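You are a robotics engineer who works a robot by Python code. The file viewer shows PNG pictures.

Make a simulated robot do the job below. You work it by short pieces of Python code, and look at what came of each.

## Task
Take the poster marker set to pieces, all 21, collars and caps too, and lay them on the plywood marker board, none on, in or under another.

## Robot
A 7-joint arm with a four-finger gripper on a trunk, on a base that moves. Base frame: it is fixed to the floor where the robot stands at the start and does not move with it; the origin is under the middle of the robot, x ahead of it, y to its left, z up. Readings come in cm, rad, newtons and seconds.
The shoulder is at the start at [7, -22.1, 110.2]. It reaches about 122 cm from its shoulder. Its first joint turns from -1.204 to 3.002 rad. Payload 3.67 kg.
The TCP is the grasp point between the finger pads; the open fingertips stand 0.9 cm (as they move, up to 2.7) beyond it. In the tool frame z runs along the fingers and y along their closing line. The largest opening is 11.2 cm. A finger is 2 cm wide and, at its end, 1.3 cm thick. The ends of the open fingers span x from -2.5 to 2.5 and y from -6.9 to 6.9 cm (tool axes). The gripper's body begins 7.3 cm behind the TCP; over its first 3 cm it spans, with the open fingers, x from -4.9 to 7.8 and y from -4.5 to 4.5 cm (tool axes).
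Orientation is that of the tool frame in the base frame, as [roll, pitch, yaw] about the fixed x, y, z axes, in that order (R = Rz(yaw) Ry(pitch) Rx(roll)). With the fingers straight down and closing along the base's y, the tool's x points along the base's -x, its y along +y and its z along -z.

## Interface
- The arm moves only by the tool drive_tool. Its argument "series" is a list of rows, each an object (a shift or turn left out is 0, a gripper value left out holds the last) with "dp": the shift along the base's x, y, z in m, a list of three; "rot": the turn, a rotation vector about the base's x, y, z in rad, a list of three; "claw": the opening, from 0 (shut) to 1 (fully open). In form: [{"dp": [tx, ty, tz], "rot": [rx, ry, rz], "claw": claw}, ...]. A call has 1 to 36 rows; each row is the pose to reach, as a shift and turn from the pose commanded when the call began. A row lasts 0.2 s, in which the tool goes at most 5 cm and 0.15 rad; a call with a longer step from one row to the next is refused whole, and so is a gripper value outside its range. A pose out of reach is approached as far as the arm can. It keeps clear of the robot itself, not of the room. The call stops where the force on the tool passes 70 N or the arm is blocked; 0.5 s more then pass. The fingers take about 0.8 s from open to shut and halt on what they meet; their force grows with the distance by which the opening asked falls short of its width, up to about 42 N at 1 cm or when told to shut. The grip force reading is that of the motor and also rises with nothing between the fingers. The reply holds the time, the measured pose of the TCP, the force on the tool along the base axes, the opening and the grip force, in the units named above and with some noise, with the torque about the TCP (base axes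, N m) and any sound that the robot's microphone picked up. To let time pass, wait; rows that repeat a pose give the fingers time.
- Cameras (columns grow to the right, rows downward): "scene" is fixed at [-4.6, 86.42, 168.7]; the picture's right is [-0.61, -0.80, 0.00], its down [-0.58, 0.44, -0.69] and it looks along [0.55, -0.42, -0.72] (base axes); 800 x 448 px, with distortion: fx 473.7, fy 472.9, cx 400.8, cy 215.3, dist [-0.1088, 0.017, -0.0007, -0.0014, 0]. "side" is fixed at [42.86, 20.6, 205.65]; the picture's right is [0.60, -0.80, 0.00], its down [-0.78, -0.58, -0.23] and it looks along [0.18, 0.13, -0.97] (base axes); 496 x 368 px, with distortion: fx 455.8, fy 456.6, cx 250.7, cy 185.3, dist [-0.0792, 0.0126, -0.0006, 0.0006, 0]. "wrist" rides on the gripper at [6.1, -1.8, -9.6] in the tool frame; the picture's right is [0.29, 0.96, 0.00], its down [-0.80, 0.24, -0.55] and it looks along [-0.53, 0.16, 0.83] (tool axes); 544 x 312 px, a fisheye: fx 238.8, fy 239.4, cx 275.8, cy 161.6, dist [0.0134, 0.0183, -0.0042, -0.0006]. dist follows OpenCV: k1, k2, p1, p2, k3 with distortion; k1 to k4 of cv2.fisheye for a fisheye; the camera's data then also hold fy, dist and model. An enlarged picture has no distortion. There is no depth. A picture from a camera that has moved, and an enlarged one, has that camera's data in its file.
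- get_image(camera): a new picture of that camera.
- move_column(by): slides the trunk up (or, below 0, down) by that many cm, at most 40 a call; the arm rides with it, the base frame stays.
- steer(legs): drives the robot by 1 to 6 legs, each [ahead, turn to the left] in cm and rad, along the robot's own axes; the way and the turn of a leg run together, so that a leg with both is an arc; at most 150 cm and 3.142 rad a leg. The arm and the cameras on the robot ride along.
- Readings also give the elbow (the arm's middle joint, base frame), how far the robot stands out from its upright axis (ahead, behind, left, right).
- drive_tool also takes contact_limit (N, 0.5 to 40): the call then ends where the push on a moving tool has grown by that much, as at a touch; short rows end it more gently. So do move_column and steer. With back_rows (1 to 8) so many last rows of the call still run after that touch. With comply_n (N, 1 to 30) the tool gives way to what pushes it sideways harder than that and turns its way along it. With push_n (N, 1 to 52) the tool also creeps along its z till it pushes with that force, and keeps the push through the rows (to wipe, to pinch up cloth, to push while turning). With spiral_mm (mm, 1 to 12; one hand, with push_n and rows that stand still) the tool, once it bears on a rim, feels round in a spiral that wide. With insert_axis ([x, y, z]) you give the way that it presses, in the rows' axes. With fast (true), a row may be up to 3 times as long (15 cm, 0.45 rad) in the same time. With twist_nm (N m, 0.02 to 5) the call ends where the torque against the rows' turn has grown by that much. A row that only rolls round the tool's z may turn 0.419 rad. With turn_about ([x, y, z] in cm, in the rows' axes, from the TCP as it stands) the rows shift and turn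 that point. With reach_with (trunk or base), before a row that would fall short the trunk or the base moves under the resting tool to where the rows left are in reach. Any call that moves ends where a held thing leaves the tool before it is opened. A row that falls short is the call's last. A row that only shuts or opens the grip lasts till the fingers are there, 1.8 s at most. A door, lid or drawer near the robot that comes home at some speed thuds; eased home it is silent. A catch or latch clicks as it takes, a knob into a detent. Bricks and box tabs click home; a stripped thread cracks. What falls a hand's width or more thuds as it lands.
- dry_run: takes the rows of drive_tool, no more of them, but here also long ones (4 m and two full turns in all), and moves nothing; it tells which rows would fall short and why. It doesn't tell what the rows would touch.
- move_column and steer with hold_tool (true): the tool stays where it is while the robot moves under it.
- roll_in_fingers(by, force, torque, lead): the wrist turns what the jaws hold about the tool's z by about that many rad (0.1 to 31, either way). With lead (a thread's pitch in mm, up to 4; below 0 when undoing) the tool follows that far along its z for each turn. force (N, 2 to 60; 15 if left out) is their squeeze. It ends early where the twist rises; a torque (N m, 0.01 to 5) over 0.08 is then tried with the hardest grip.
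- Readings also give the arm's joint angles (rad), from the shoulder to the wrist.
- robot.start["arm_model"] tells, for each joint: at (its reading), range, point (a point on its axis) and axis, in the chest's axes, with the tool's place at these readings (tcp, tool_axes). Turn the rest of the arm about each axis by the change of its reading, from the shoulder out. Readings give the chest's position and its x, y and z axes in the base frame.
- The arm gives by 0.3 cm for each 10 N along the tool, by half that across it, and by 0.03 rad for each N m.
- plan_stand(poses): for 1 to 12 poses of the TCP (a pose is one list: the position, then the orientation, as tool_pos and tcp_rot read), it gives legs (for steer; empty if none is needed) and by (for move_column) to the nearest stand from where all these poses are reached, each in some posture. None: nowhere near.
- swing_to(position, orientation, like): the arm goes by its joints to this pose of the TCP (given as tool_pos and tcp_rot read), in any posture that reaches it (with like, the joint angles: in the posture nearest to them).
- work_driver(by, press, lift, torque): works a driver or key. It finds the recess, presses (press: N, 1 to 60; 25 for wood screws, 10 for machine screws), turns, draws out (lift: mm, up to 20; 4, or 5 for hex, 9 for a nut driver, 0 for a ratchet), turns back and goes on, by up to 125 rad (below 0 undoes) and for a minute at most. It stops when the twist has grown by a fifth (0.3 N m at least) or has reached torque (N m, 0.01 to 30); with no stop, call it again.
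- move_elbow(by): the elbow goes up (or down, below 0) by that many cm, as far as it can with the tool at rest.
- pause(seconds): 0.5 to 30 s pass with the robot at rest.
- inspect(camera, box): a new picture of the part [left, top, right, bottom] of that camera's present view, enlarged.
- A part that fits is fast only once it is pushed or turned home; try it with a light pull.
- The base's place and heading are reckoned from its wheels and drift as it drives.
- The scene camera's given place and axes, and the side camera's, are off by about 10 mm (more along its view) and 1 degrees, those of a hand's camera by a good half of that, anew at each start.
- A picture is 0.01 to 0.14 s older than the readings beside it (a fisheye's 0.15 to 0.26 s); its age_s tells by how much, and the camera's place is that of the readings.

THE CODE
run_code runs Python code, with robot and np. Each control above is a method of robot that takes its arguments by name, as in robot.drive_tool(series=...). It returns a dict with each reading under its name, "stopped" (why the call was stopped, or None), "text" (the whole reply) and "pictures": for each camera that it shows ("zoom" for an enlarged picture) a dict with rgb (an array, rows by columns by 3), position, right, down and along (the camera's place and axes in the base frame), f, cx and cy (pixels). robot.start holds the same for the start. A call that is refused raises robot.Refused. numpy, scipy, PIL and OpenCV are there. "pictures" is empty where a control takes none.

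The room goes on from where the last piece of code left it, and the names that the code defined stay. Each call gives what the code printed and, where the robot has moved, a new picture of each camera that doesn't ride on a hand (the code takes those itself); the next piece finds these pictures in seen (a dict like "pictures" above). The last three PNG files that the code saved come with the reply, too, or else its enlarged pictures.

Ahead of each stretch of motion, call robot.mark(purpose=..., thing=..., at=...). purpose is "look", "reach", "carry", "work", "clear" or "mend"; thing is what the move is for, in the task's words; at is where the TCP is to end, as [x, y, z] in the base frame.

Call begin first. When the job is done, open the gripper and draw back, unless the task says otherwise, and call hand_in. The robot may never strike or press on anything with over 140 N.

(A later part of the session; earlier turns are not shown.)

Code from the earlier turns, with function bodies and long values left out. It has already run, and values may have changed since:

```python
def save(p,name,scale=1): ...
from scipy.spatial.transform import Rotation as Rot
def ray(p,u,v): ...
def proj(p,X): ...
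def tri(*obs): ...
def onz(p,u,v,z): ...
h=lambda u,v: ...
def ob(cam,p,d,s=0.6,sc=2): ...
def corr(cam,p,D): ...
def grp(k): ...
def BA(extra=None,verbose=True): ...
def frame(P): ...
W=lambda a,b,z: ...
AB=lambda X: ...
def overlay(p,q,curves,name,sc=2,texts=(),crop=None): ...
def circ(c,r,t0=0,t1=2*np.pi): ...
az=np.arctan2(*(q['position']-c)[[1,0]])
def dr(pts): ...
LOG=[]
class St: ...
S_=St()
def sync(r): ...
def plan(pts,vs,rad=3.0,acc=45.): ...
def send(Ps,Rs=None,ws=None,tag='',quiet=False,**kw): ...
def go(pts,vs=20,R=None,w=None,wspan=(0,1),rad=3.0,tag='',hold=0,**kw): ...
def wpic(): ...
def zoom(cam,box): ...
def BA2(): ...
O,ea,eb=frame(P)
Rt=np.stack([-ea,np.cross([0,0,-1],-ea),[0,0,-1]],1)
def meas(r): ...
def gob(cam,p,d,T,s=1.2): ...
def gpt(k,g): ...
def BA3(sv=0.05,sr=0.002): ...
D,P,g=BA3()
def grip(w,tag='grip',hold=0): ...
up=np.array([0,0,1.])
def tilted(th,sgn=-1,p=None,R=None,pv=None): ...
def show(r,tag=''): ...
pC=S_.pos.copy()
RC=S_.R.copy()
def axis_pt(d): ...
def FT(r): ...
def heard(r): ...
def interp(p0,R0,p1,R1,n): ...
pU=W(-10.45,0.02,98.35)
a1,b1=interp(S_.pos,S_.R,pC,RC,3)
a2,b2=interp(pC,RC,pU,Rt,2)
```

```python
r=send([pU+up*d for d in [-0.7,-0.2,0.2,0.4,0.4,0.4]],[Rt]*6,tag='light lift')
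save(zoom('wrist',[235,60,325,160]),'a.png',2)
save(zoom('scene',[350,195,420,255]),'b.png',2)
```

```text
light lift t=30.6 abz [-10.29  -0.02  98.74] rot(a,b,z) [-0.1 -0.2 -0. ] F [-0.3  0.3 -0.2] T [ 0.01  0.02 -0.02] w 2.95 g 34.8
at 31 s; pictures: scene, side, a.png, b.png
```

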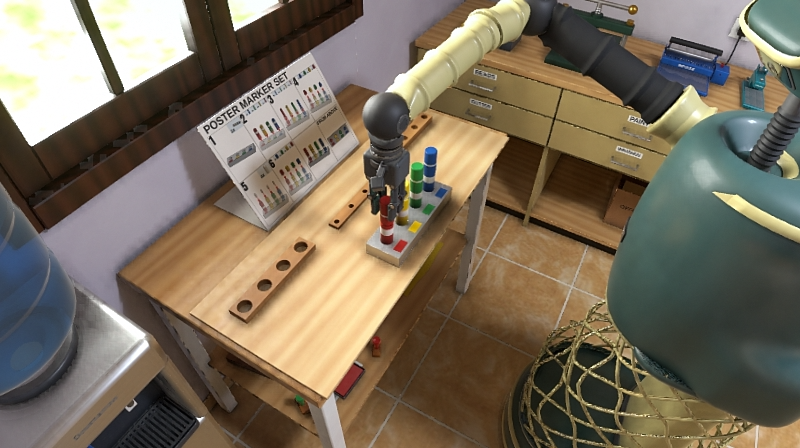

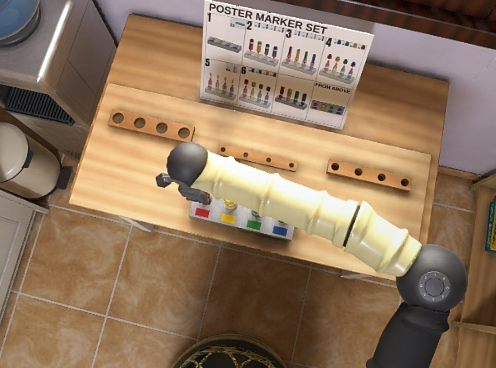

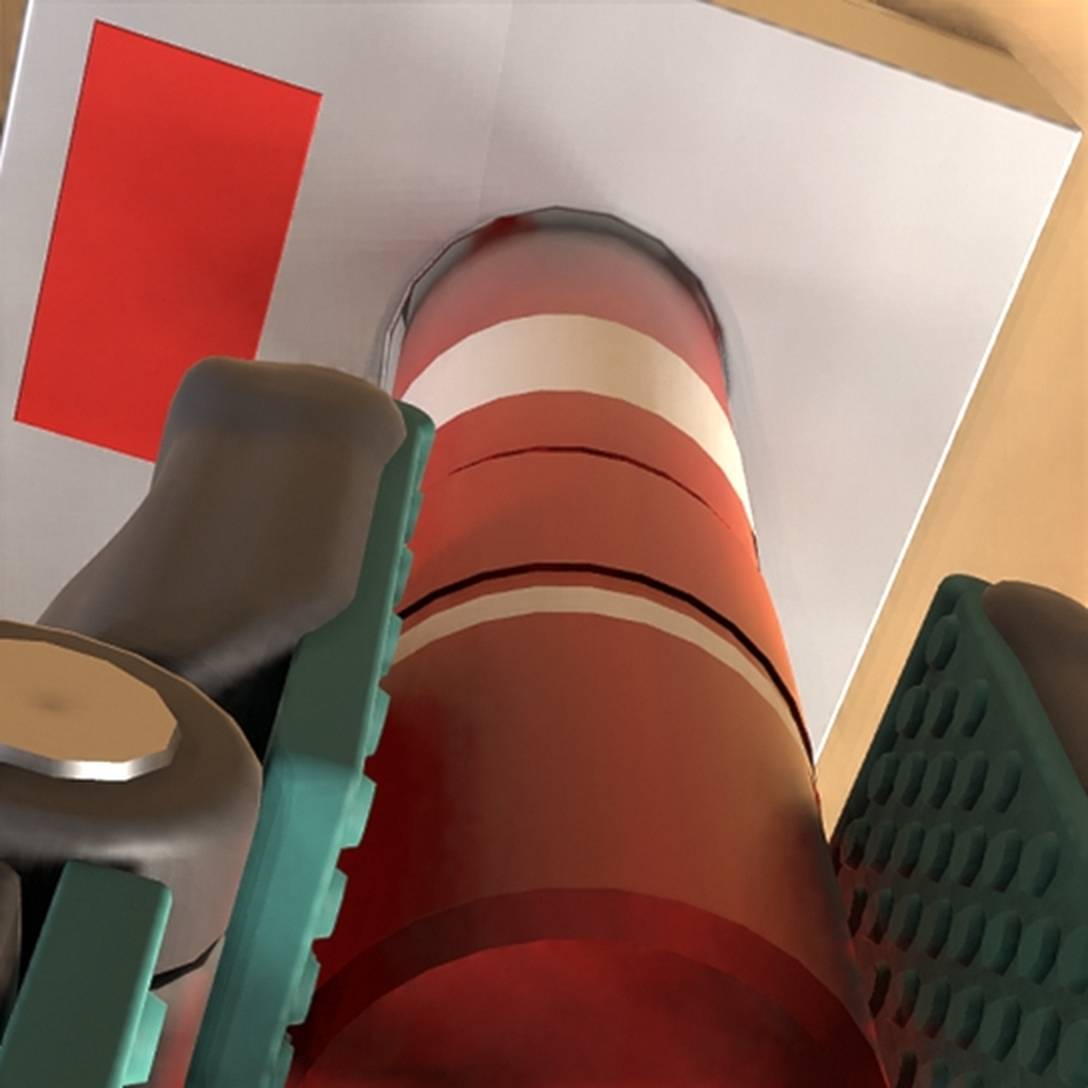

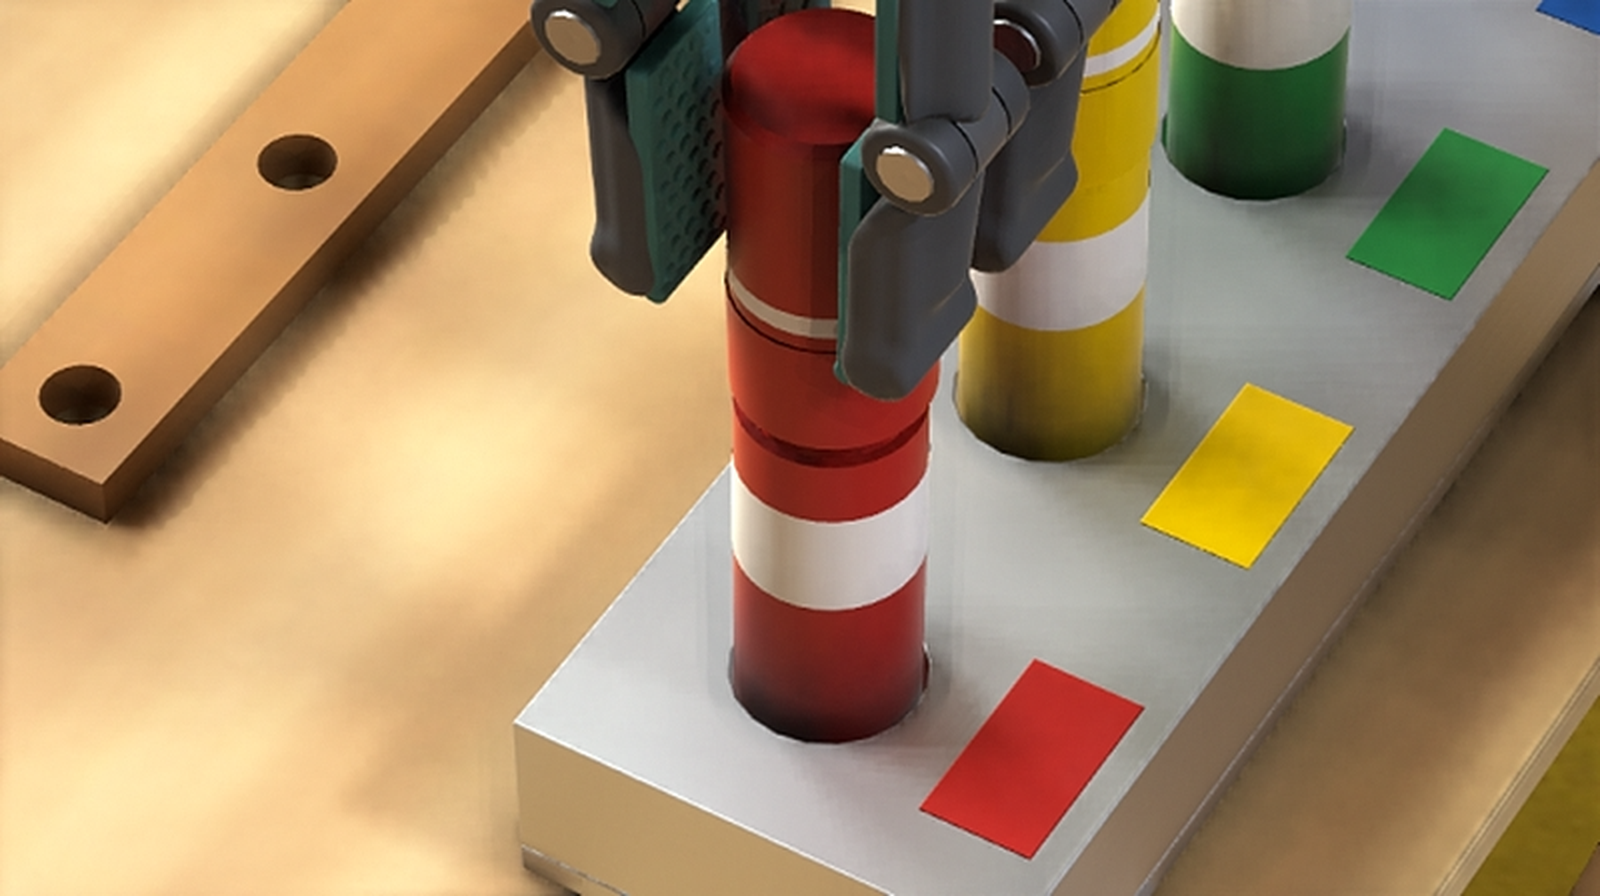

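```python
pU=W(-10.5,0.02,98.2)
r=go([pU+up*1.6],4,R=Rt,tag='clear',hold=1)
save(zoom('wrist',[235,60,325,160]),'a.png',2)
s7=zoom('scene',[350,195,420,255]); q=corr('scene',s7,D); c=P['cap0']
overlay(s7,q,[(circ([c[0],c[1],z],1.3,az-1.57,az-0.9),(0,255,255)) for z in np.arange(91,96,1.0)],'b.png',texts=[(np.array([c[0]+2.2*np.cos(az-1.57),c[1]+2.2*np.sin(az-1.57),z]),'%d'%z) for z in np.arange(91,96,1.0)])
```

```text
clear t=31.5 abz [-10.48  -0.05  99.79] rot(a,b,z) [-0.1 -0.2 -0. ] F [-1.4  1.1 -0.4] T [ 0.02 -0.02  0.04] w 2.95 g 35.5
at 32 s; pictures: scene, side, a.png, b.png
```

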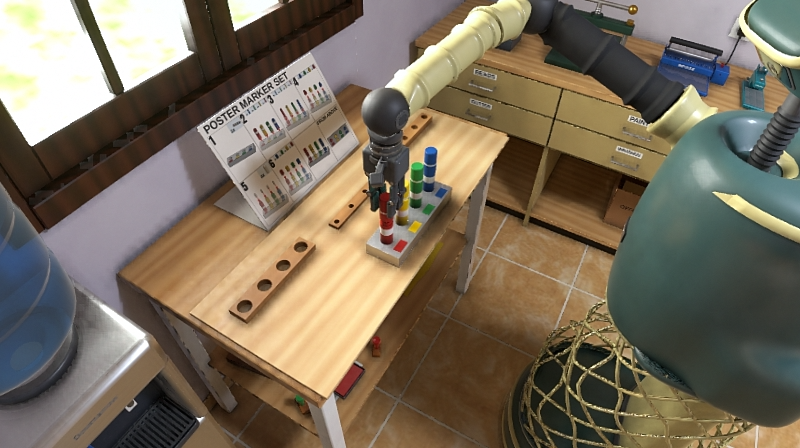

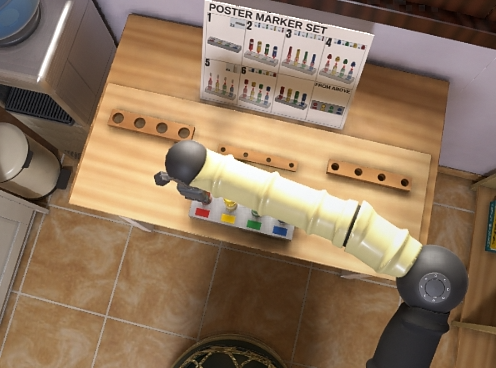

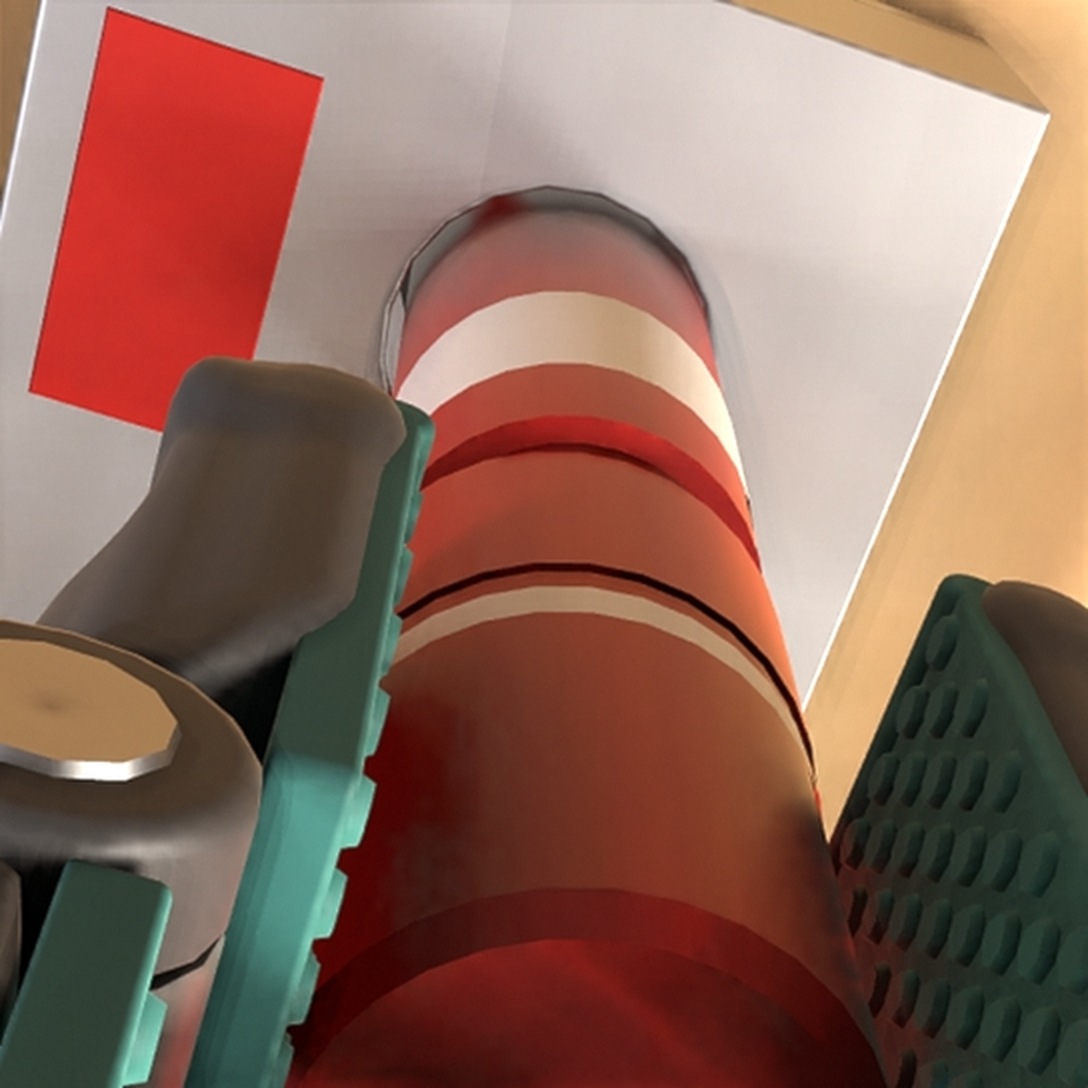

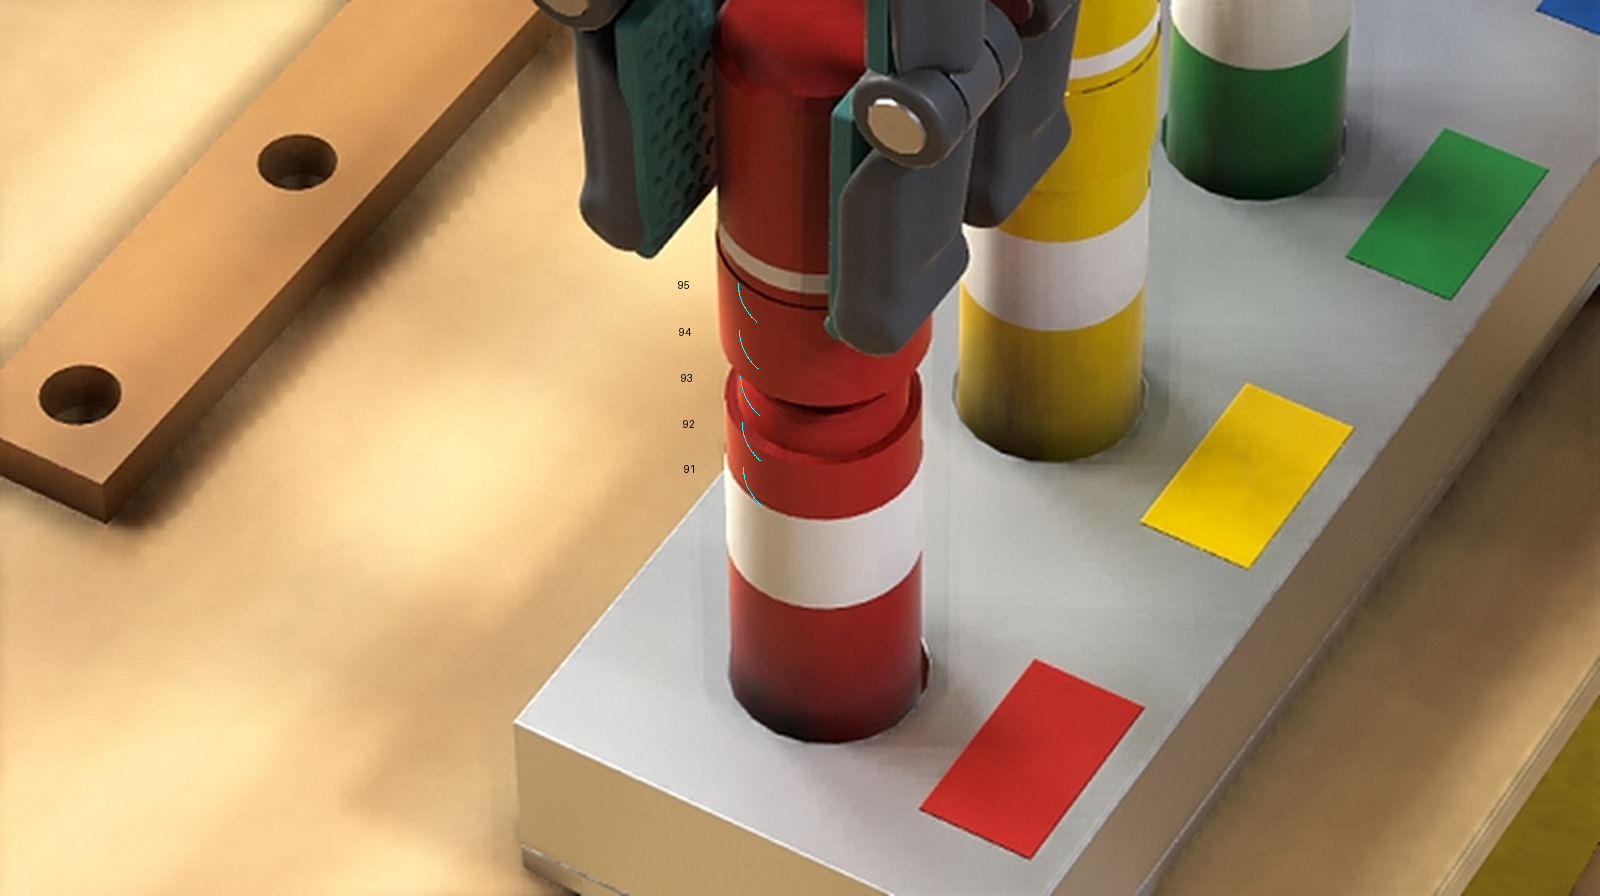

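```python
pU=W(-10.43,0.03,98.2)
r=send([pU+up*d for d in np.arange(1.3,-0.41,-0.15)],[Rt]*12,tag='lower',contact_limit=4)
```

```text
lower t=34.5 abz [-10.35  -0.12  98.22] rot(a,b,z) [-0.1 -0.2 -0. ] F [-0.4 -0.   1.4] T [ 0.01  0.06 -0.02] w 2.95 g 34.9 STOP stopped in row 12: the force on the tool changed by as much as was ask
at 34 s; pictures: scene, side
```

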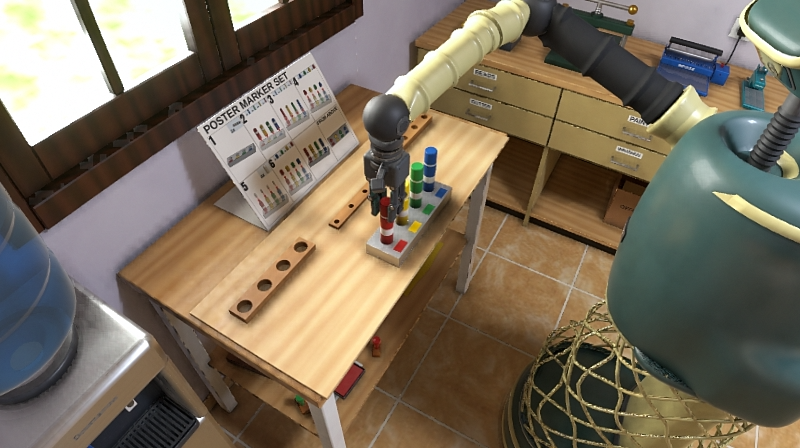

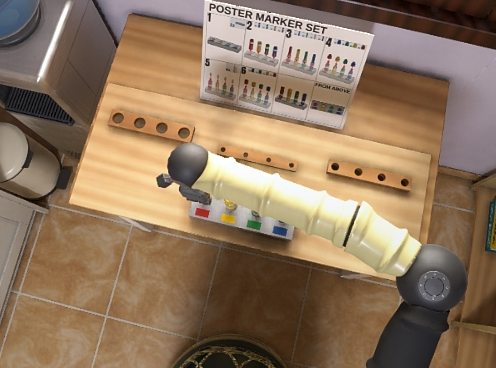

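```python
pV=S_.pos.copy(); RV=S_.R.copy()
r=send([pV-up*d for d in [0.3,0.6,0.9,1.2,1.35,1.35]],tag='press')
r=send([pV+up*d for d in [-0.7,-0.1,0.3,0.5,0.5,0.5]],tag='light lift')
save(zoom('scene',[350,195,420,255]),'b.png',2)
```

```text
press t=35.8 abz [-10.4   -0.03  98.16] rot(a,b,z) [ 0.2  0.3 -0. ] F [-0.  -0.3 25.4] T [ 0.05  0.16 -0.01] w 2.95 g 35.3  
light lift t=37.1 abz [-10.4   -0.11  98.7 ] rot(a,b,z) [-0.1 -0.2  0. ] F [-0.   0.2 -0.4] T [-0.04 -0.01  0.  ] w 2.95 g 35.5
at 37 s; pictures: scene, side, b.png
```

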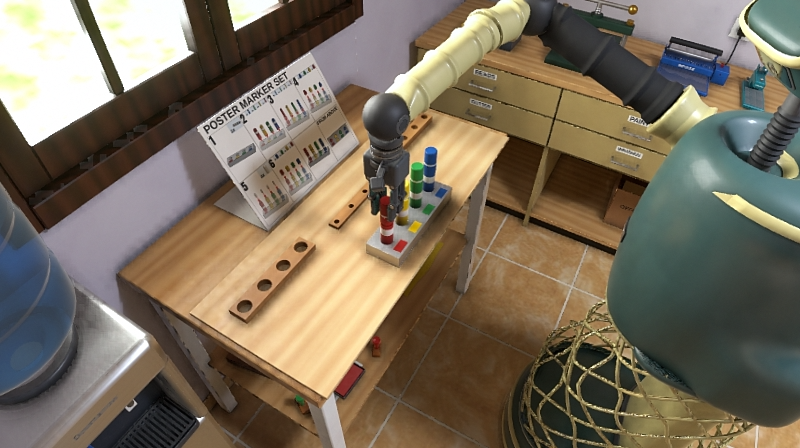

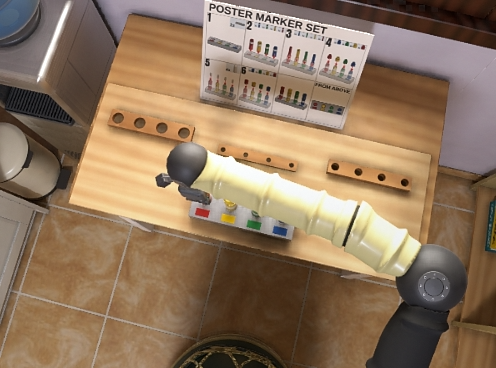

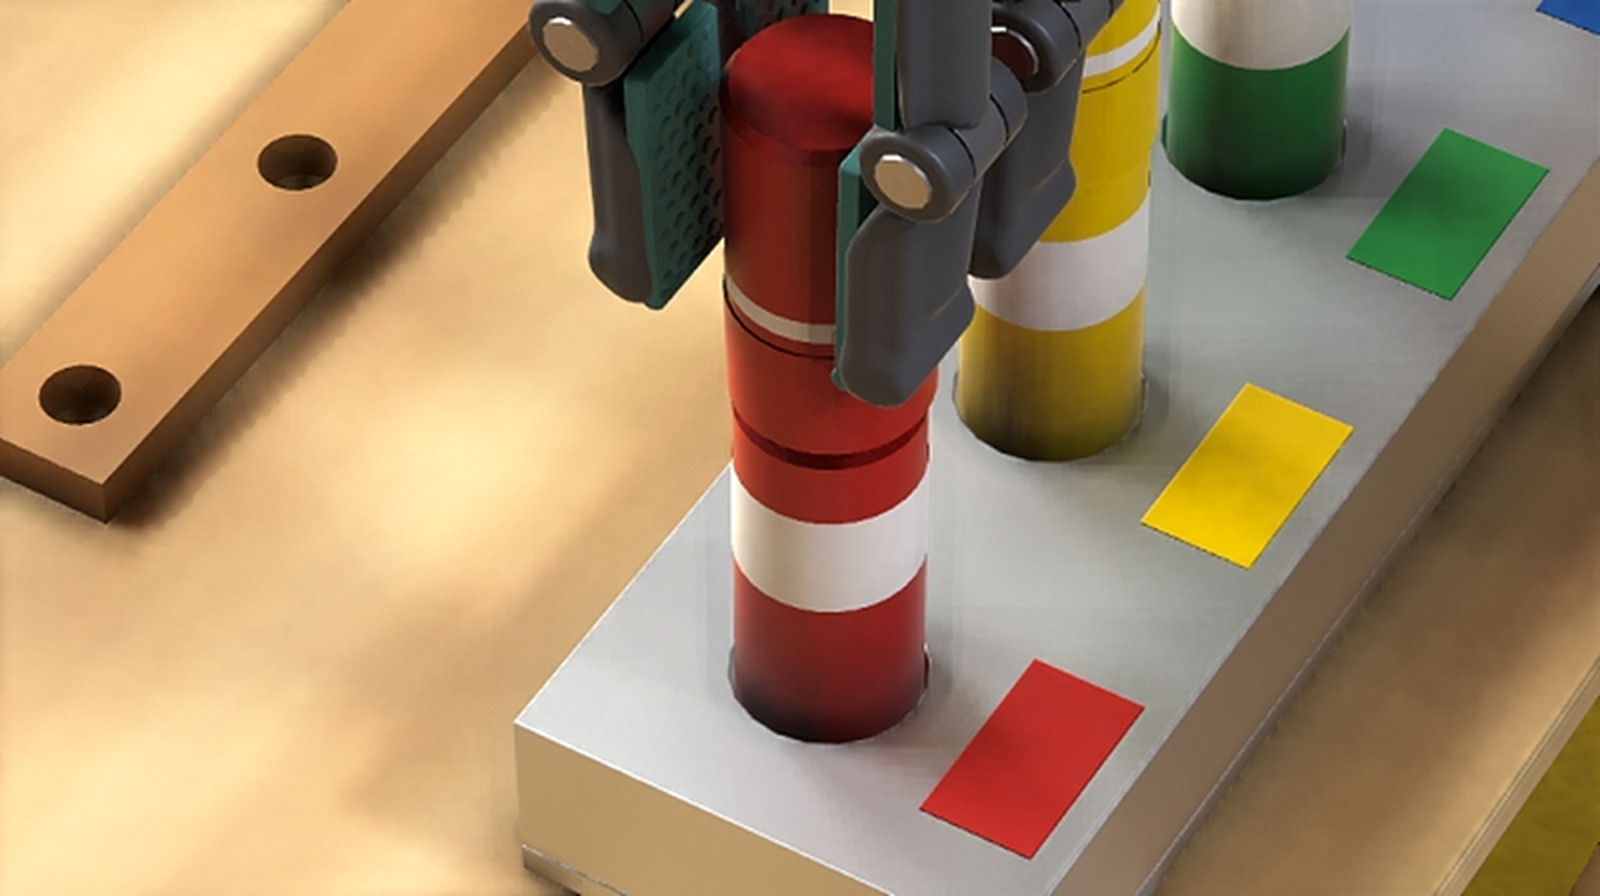

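```python
robot.mark(purpose='work',thing='red cap',at=list(W(-11.4,0,98.5)))
r=send([W(-10.6,0,98.45),W(-10.8,0,98.45),W(-10.95,0,98.45),W(-10.95,0,98.45)],[Rt]*4,tag='side')
for k in range(10):
    p1=S_.pos-0.12*ea
    r=send([p1,p1],[Rt]*2,tag='side%d'%k); F,T=FT(r)
    if heard(r) or abs(T[1])>0.9 or np.abs(F).max()>15: break
save(zoom('wrist',[235,60,325,160]),'a.png',2)
save(zoom('scene',[350,195,420,255]),'b.png',2)
```

```text
side t=38.3 abz [-10.78   0.07  98.48] rot(a,b,z) [-0.   0.3  0. ] F [ 1.2  0.2 -0.6] T [ 0.02 -0.04  0.03] w 2.95 g 35.2  
side0 t=39.0 abz [-10.98   0.27  98.36] rot(a,b,z) [-0.   0.1 -0. ] F [2.9 0.1 0.8] T [ 0.04 -0.16 -0.02] w 2.95 g 34.7  
side1 t=39.5 abz [-11.11   0.11  98.41] rot(a,b,z) [ 0.  -0.2 -0. ] F [ 4.5 -0.6  0.3] T [-0.02 -0.22 -0.01] w 2.95 g 35.2  
side2 t=40.0 abz [-11.13   0.16  98.41] rot(a,b,z) [ 0.  -0.2 -0. ] F [ 5.9 -0.  -0.7] T [-0.01 -0.23 -0.01] w 2.95 g 35.3  
side3 t=40.5 abz [-11.13   0.15  98.41] rot(a,b,z) [ 0.  -0.2 -0. ] F [ 4.9 -0.  -0.4] T [ 0.03 -0.24  0.03] w 2.95 g 34.9  
side4 t=41.0 abz [-11.28   0.15  98.39] rot(a,b,z) [ 0.  -0.3 -0. ] F [ 4.8 -0.  -1.1] T [ 0.   -0.22  0.02] w 2.95 g 35.1  
side5 t=41.5 abz [-11.51   0.13  98.33] rot(a,b,z) [ 0.  -0.3 -0. ] F [4.6 0.2 0. ] T [ 0.03 -0.23  0.  ] w 2.95 g 35.3  
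side6 t=42.0 abz [-11.57   0.25  98.43] rot(a,b,z) [ 0.  -0.2 -0. ] F [ 5.5  0.6 -0.5] T [ 0.02 -0.21  0.  ] w 2.95 g 34.8  
side7 t=42.5 abz [-11.59   0.23  98.42] rot(a,b,z) [ 0.  -0.2 -0. ] F [ 7.1 -0.4  0.2] T [-0.01 -0.27 -0.01] w 2.95 g 35.1  
side8 t=43.0 abz [-11.79   0.14  98.39] rot(a,b,z) [ 0.  -0.3 -0. ] F [ 7.6  0.4 -1. ] T [ 0.02 -0.27  0.  ] w 2.95 g 35.5  
side9 t=43.5 abz [-11.81   0.13  98.4 ] rot(a,b,z) [ 0.  -0.3 -0. ] F [ 6.8  0.2 -0.3] T [ 0.02 -0.28 -0.01] w 2.95 g 34.6
at 44 s; pictures: scene, side, a.png, b.png
```

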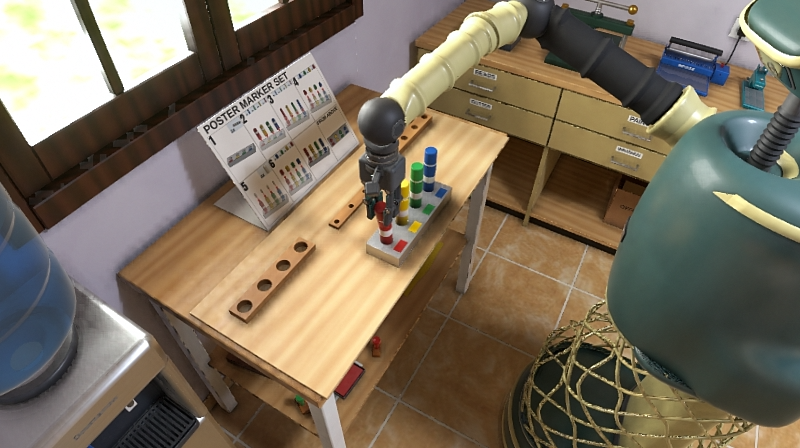

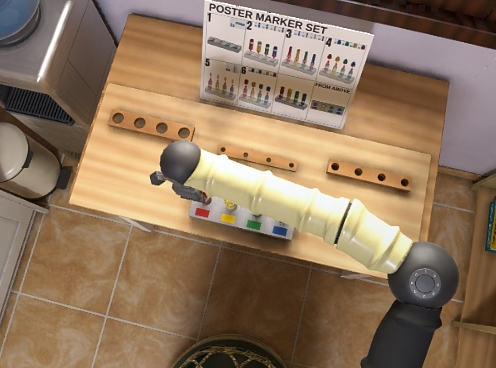

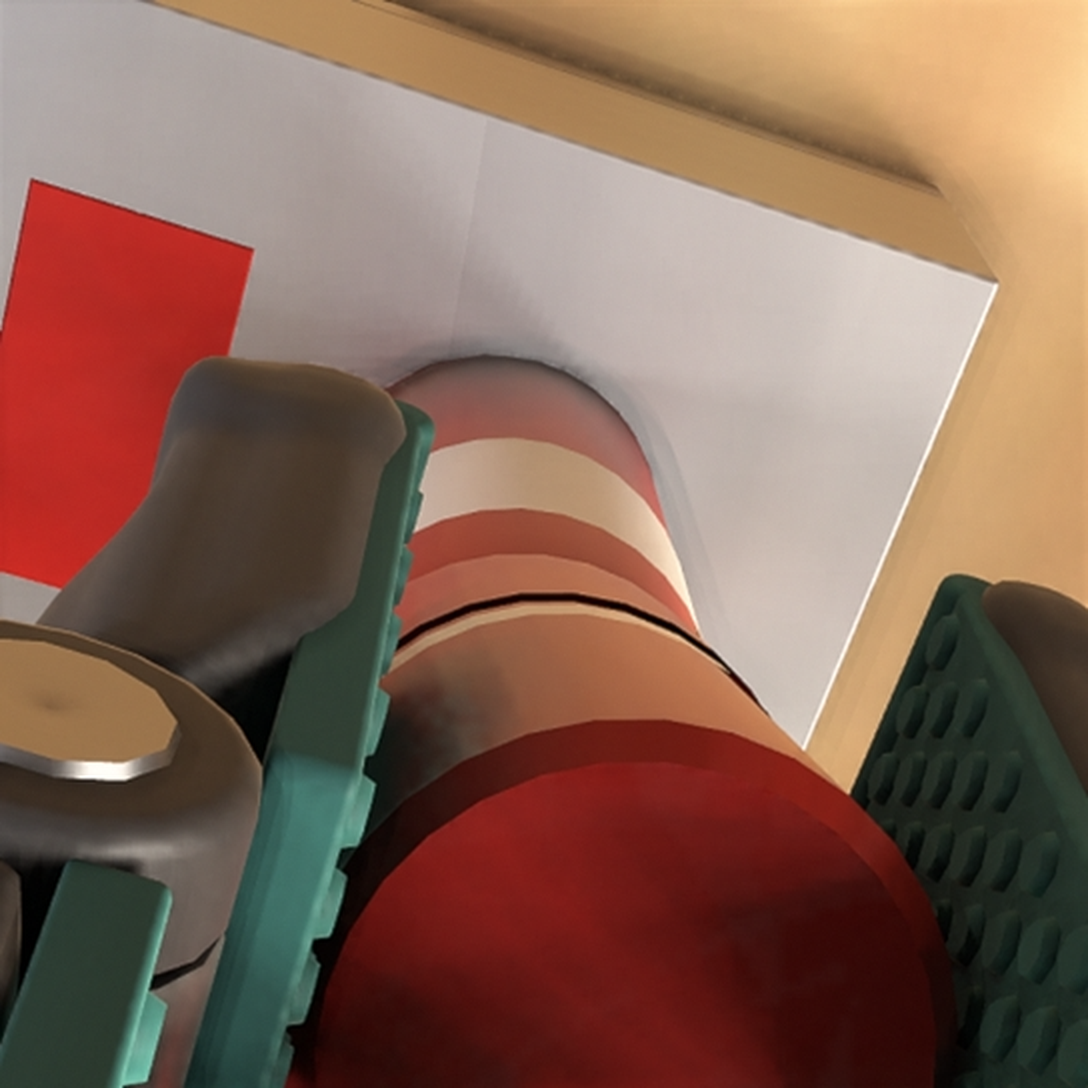

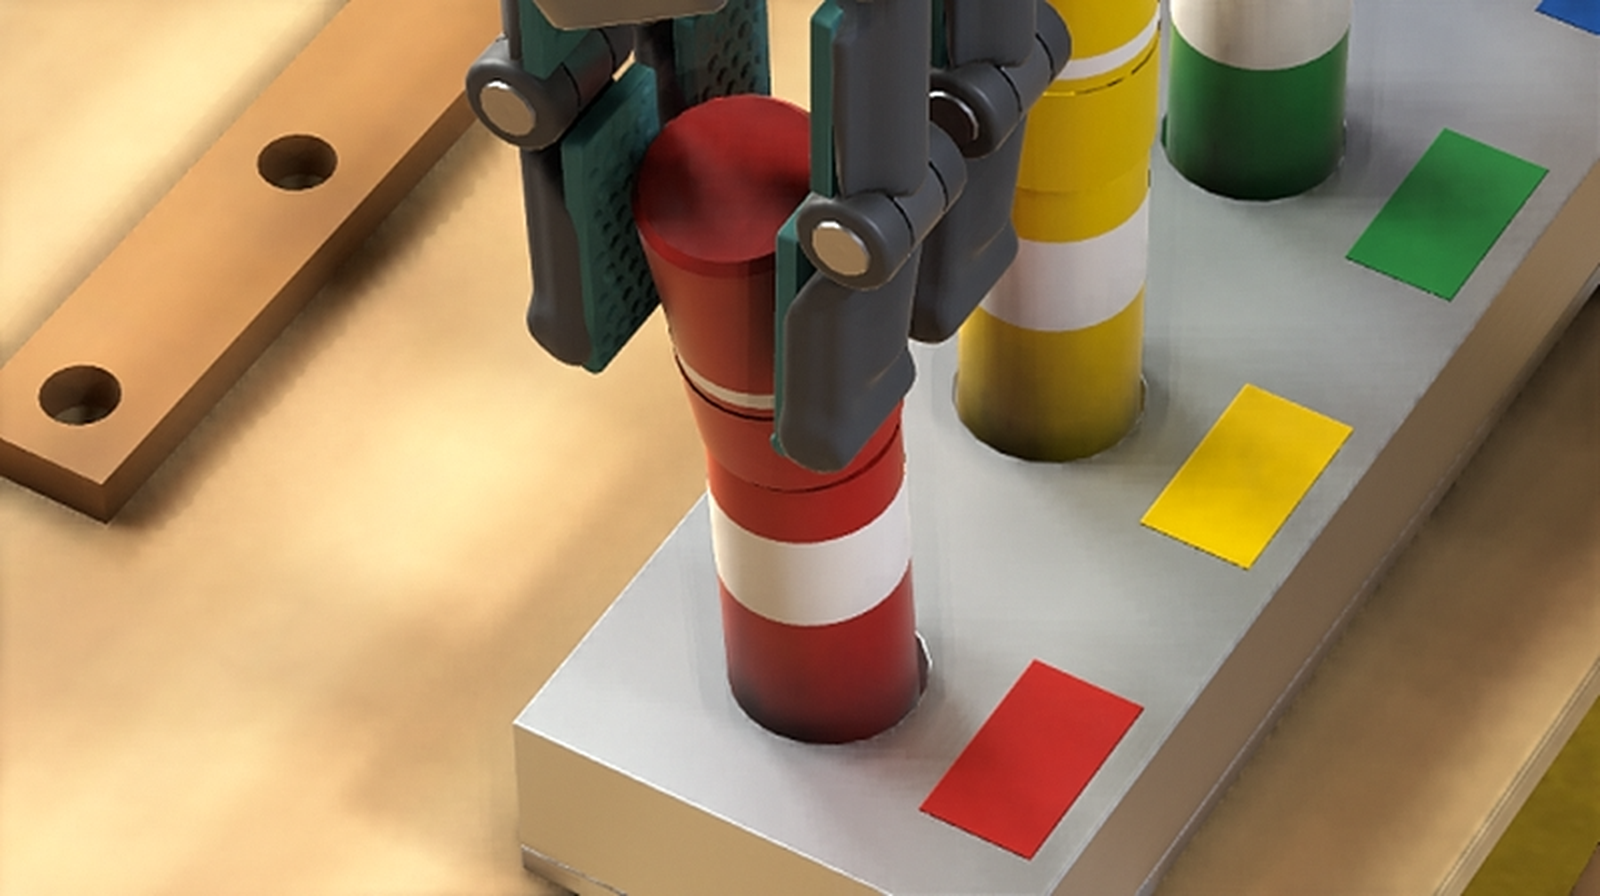

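```python
robot.mark(purpose='mend',thing='red cap',at=list(W(-10.45,0,97.7)))
Ps=[W(-11.7,0,98.45),W(-11.1,0,98.45),W(-10.5,0,98.45),W(-10.3,0,98.4),W(-10.4,0,98.2),W(-10.45,0,97.9),W(-10.45,0,97.65),W(-10.45,0,97.65)]
r=send(Ps,[Rt]*8,[None,None,None,4.0,4.0,4.0,4.0,4.0],tag='back')
save(zoom('scene',[350,195,420,255]),'b.png',2)
save(zoom('wrist',[205,70,365,240]),'a.png',2)
```

```text
back t=45.2 abz [-10.58   0.12  97.69] rot(a,b,z) [0.3 0.  0. ] F [-0.8  0.4 -0.1] T [-0.01 -0.01 -0.03] w 4.02 g 0.0
at 45 s; pictures: scene, side, b.png, a.png
```

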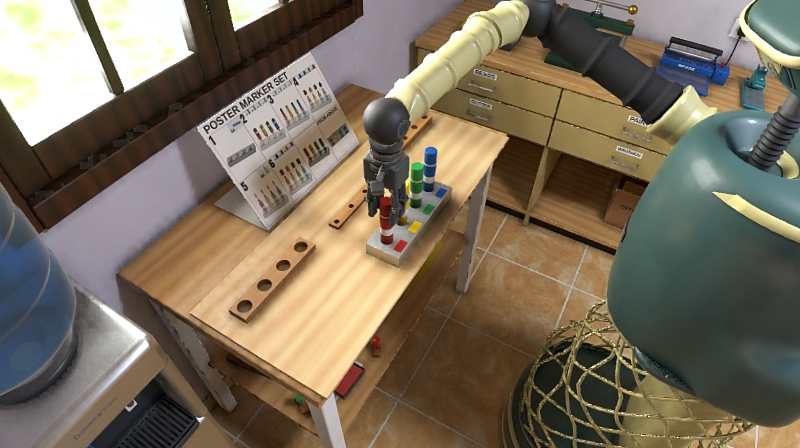

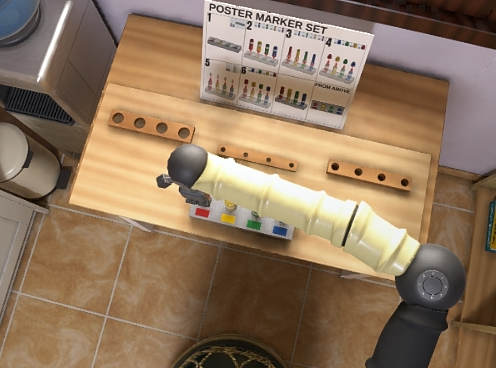

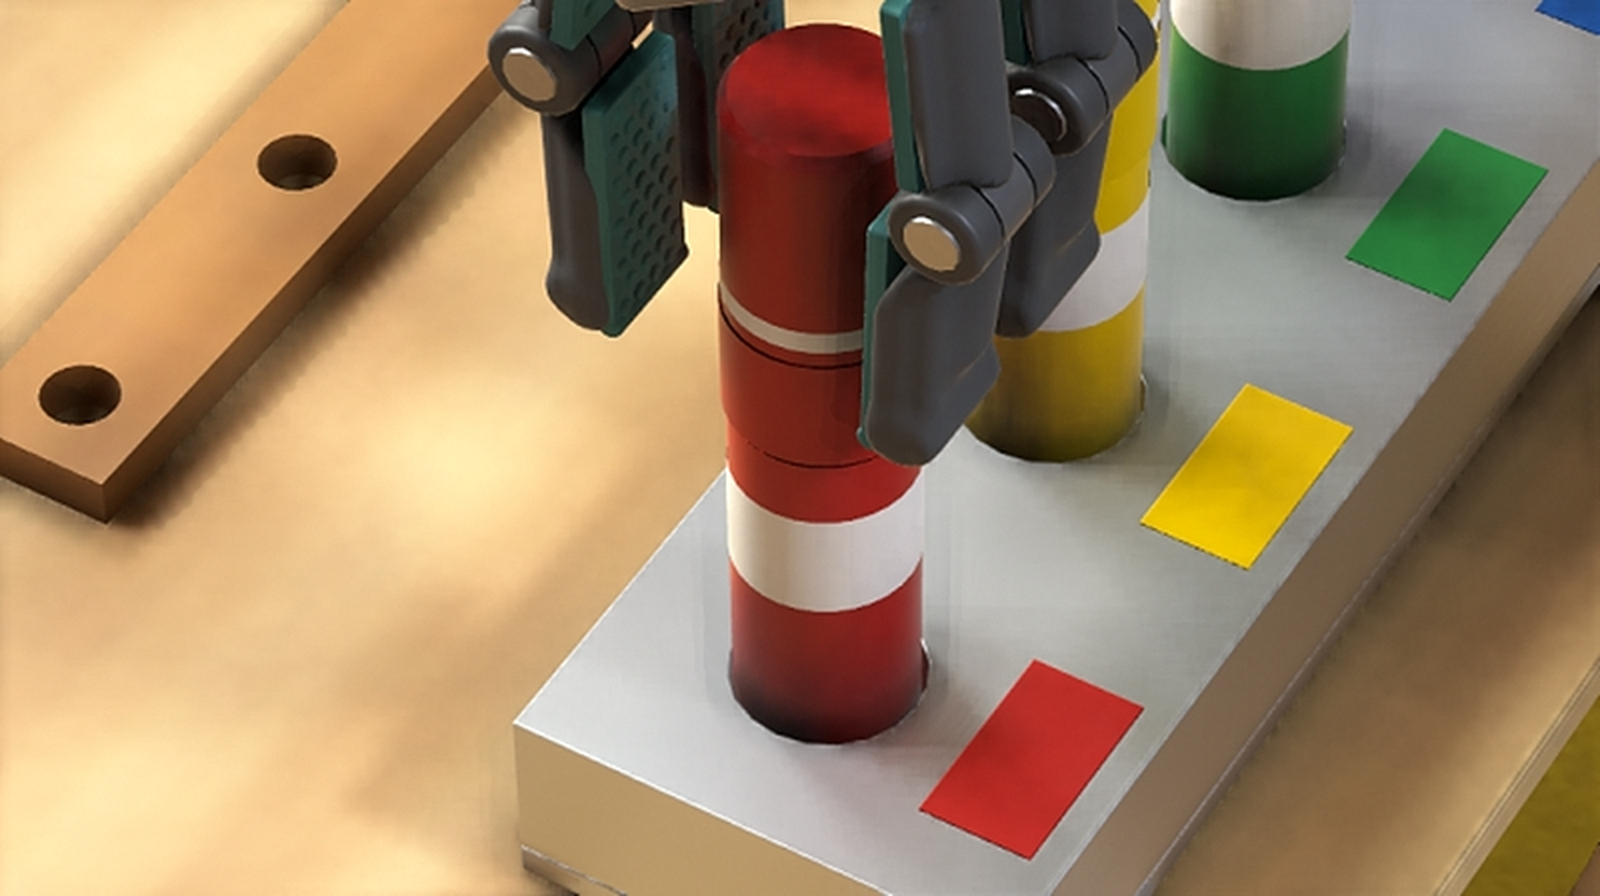

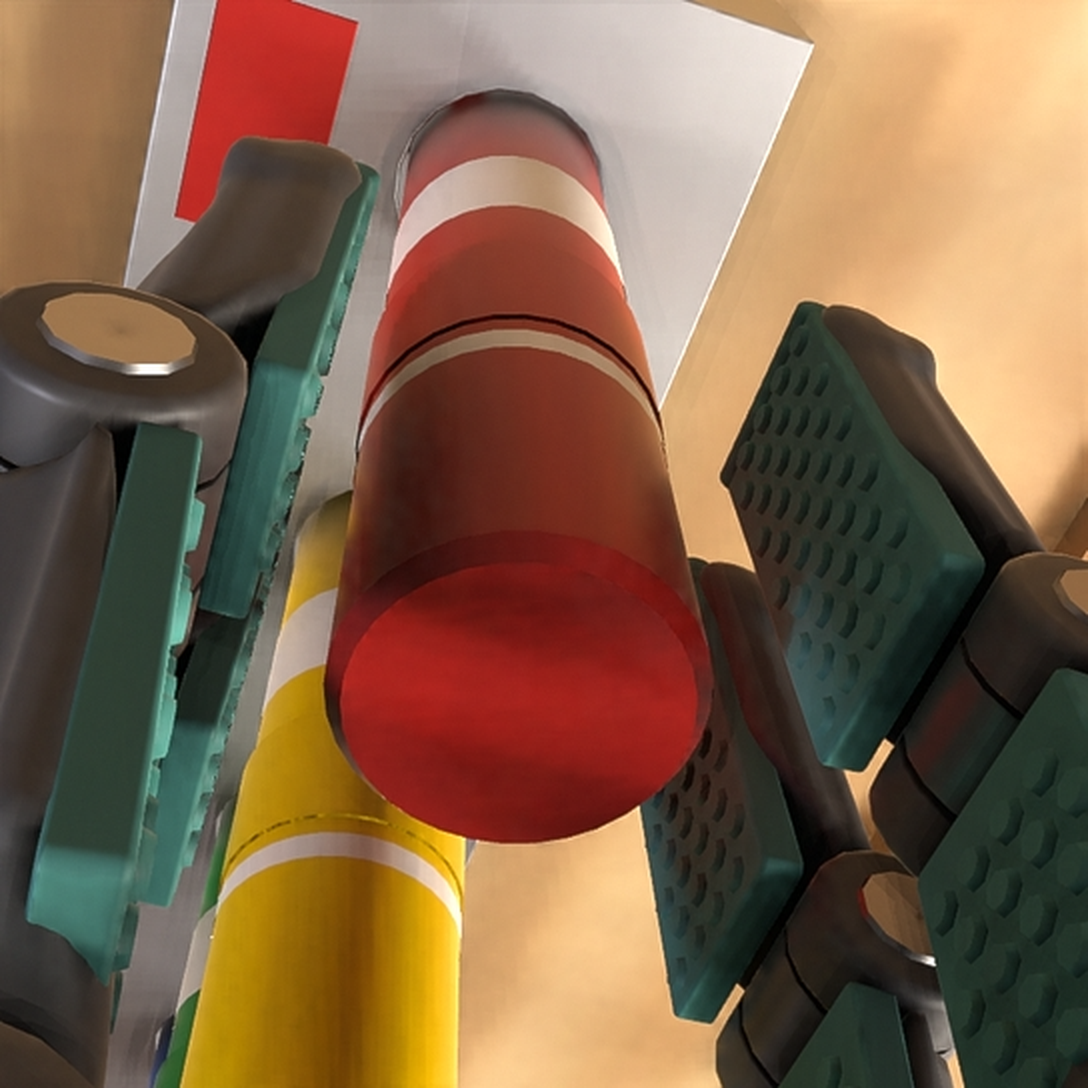

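```python
robot.mark(purpose='work',thing='red cap',at=list(W(-10.45,1.0,97.7)))
r=grip(0.0)
r=send([W(-10.45,0.2,97.7),W(-10.45,0.45,97.7),W(-10.45,0.45,97.7)],[Rt]*3,tag='side')
for k in range(8):
    p1=S_.pos+0.13*eb
    r=send([p1,p1],[Rt]*2,tag='side%d'%k); F,T=FT(r)
    if heard(r) or abs(T[0])>0.9 or np.abs(F).max()>15: break
save(zoom('wrist',[205,70,365,240]),'a.png',2)
save(zoom('scene',[350,195,420,270]),'b.png',2)
```

```text
grip t=46.0 abz [-10.54   0.07  97.65] rot(a,b,z) [0.3 0.  0. ] F [ 0.  -0.1 -0. ] T [ 0.01 -0.02  0.04] w 2.88 g 41.7  
side t=46.7 abz [-10.54   0.5   97.79] rot(a,b,z) [ 0.  -0.1  0.1] F [-0.  -1.1  0.1] T [-0.04 -0.    0.02] w 2.88 g 41.6  
side0 t=47.5 abz [-10.48   0.67  97.73] rot(a,b,z) [-0.1 -0.1  0.1] F [-0.8 -1.1  1.1] T [-0.06  0.01  0.  ] w 2.88 g 41.8  
side1 t=48.0 abz [-10.52   0.83  97.77] rot(a,b,z) [-0.1 -0.   0.1] F [ 0.  -1.2  1.5] T [-0.01 -0.01  0.01] w 2.88 g 42.0  
side2 t=48.6 abz [-10.48   0.78  97.79] rot(a,b,z) [-0.1 -0.   0. ] F [-0.8 -1.3  1.2] T [-0.04  0.04 -0.02] w 2.88 g 41.6  
side3 t=49.1 abz [-10.53   1.04  97.79] rot(a,b,z) [-0.1  0.1  0.1] F [ 0.2 -2.   0.2] T [-0.11  0.05 -0.07] w 2.88 g 42.3  
side4 t=49.6 abz [-10.53   1.06  97.82] rot(a,b,z) [-0.5 -0.1  0. ] F [-0.5 -5.2  2.7] T [-0.32  0.04 -0.02] w 2.88 g 41.7  
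side5 t=50.1 abz [-10.55   1.11  97.83] rot(a,b,z) [-0.5 -0.1  0. ] F [-0.6 -6.3  1. ] T [-0.31  0.02  0.  ] w 2.88 g 42.3  
side6 t=50.6 abz [-10.43   1.1   97.74] rot(a,b,z) [-0.7  0.1  0.1] F [ 0.5 -7.3  3.1] T [-0.42 -0.03 -0.02] w 2.88 g 41.8  
side7 t=51.2 abz [-10.43   1.15  97.74] rot(a,b,z) [-0.8  0.1  0.1] F [ -0.6 -10.3   2.7] T [-0.48 -0.01  0.  ] w 2.88 g 41.8
at 51 s; pictures: scene, side, a.png, b.png
```

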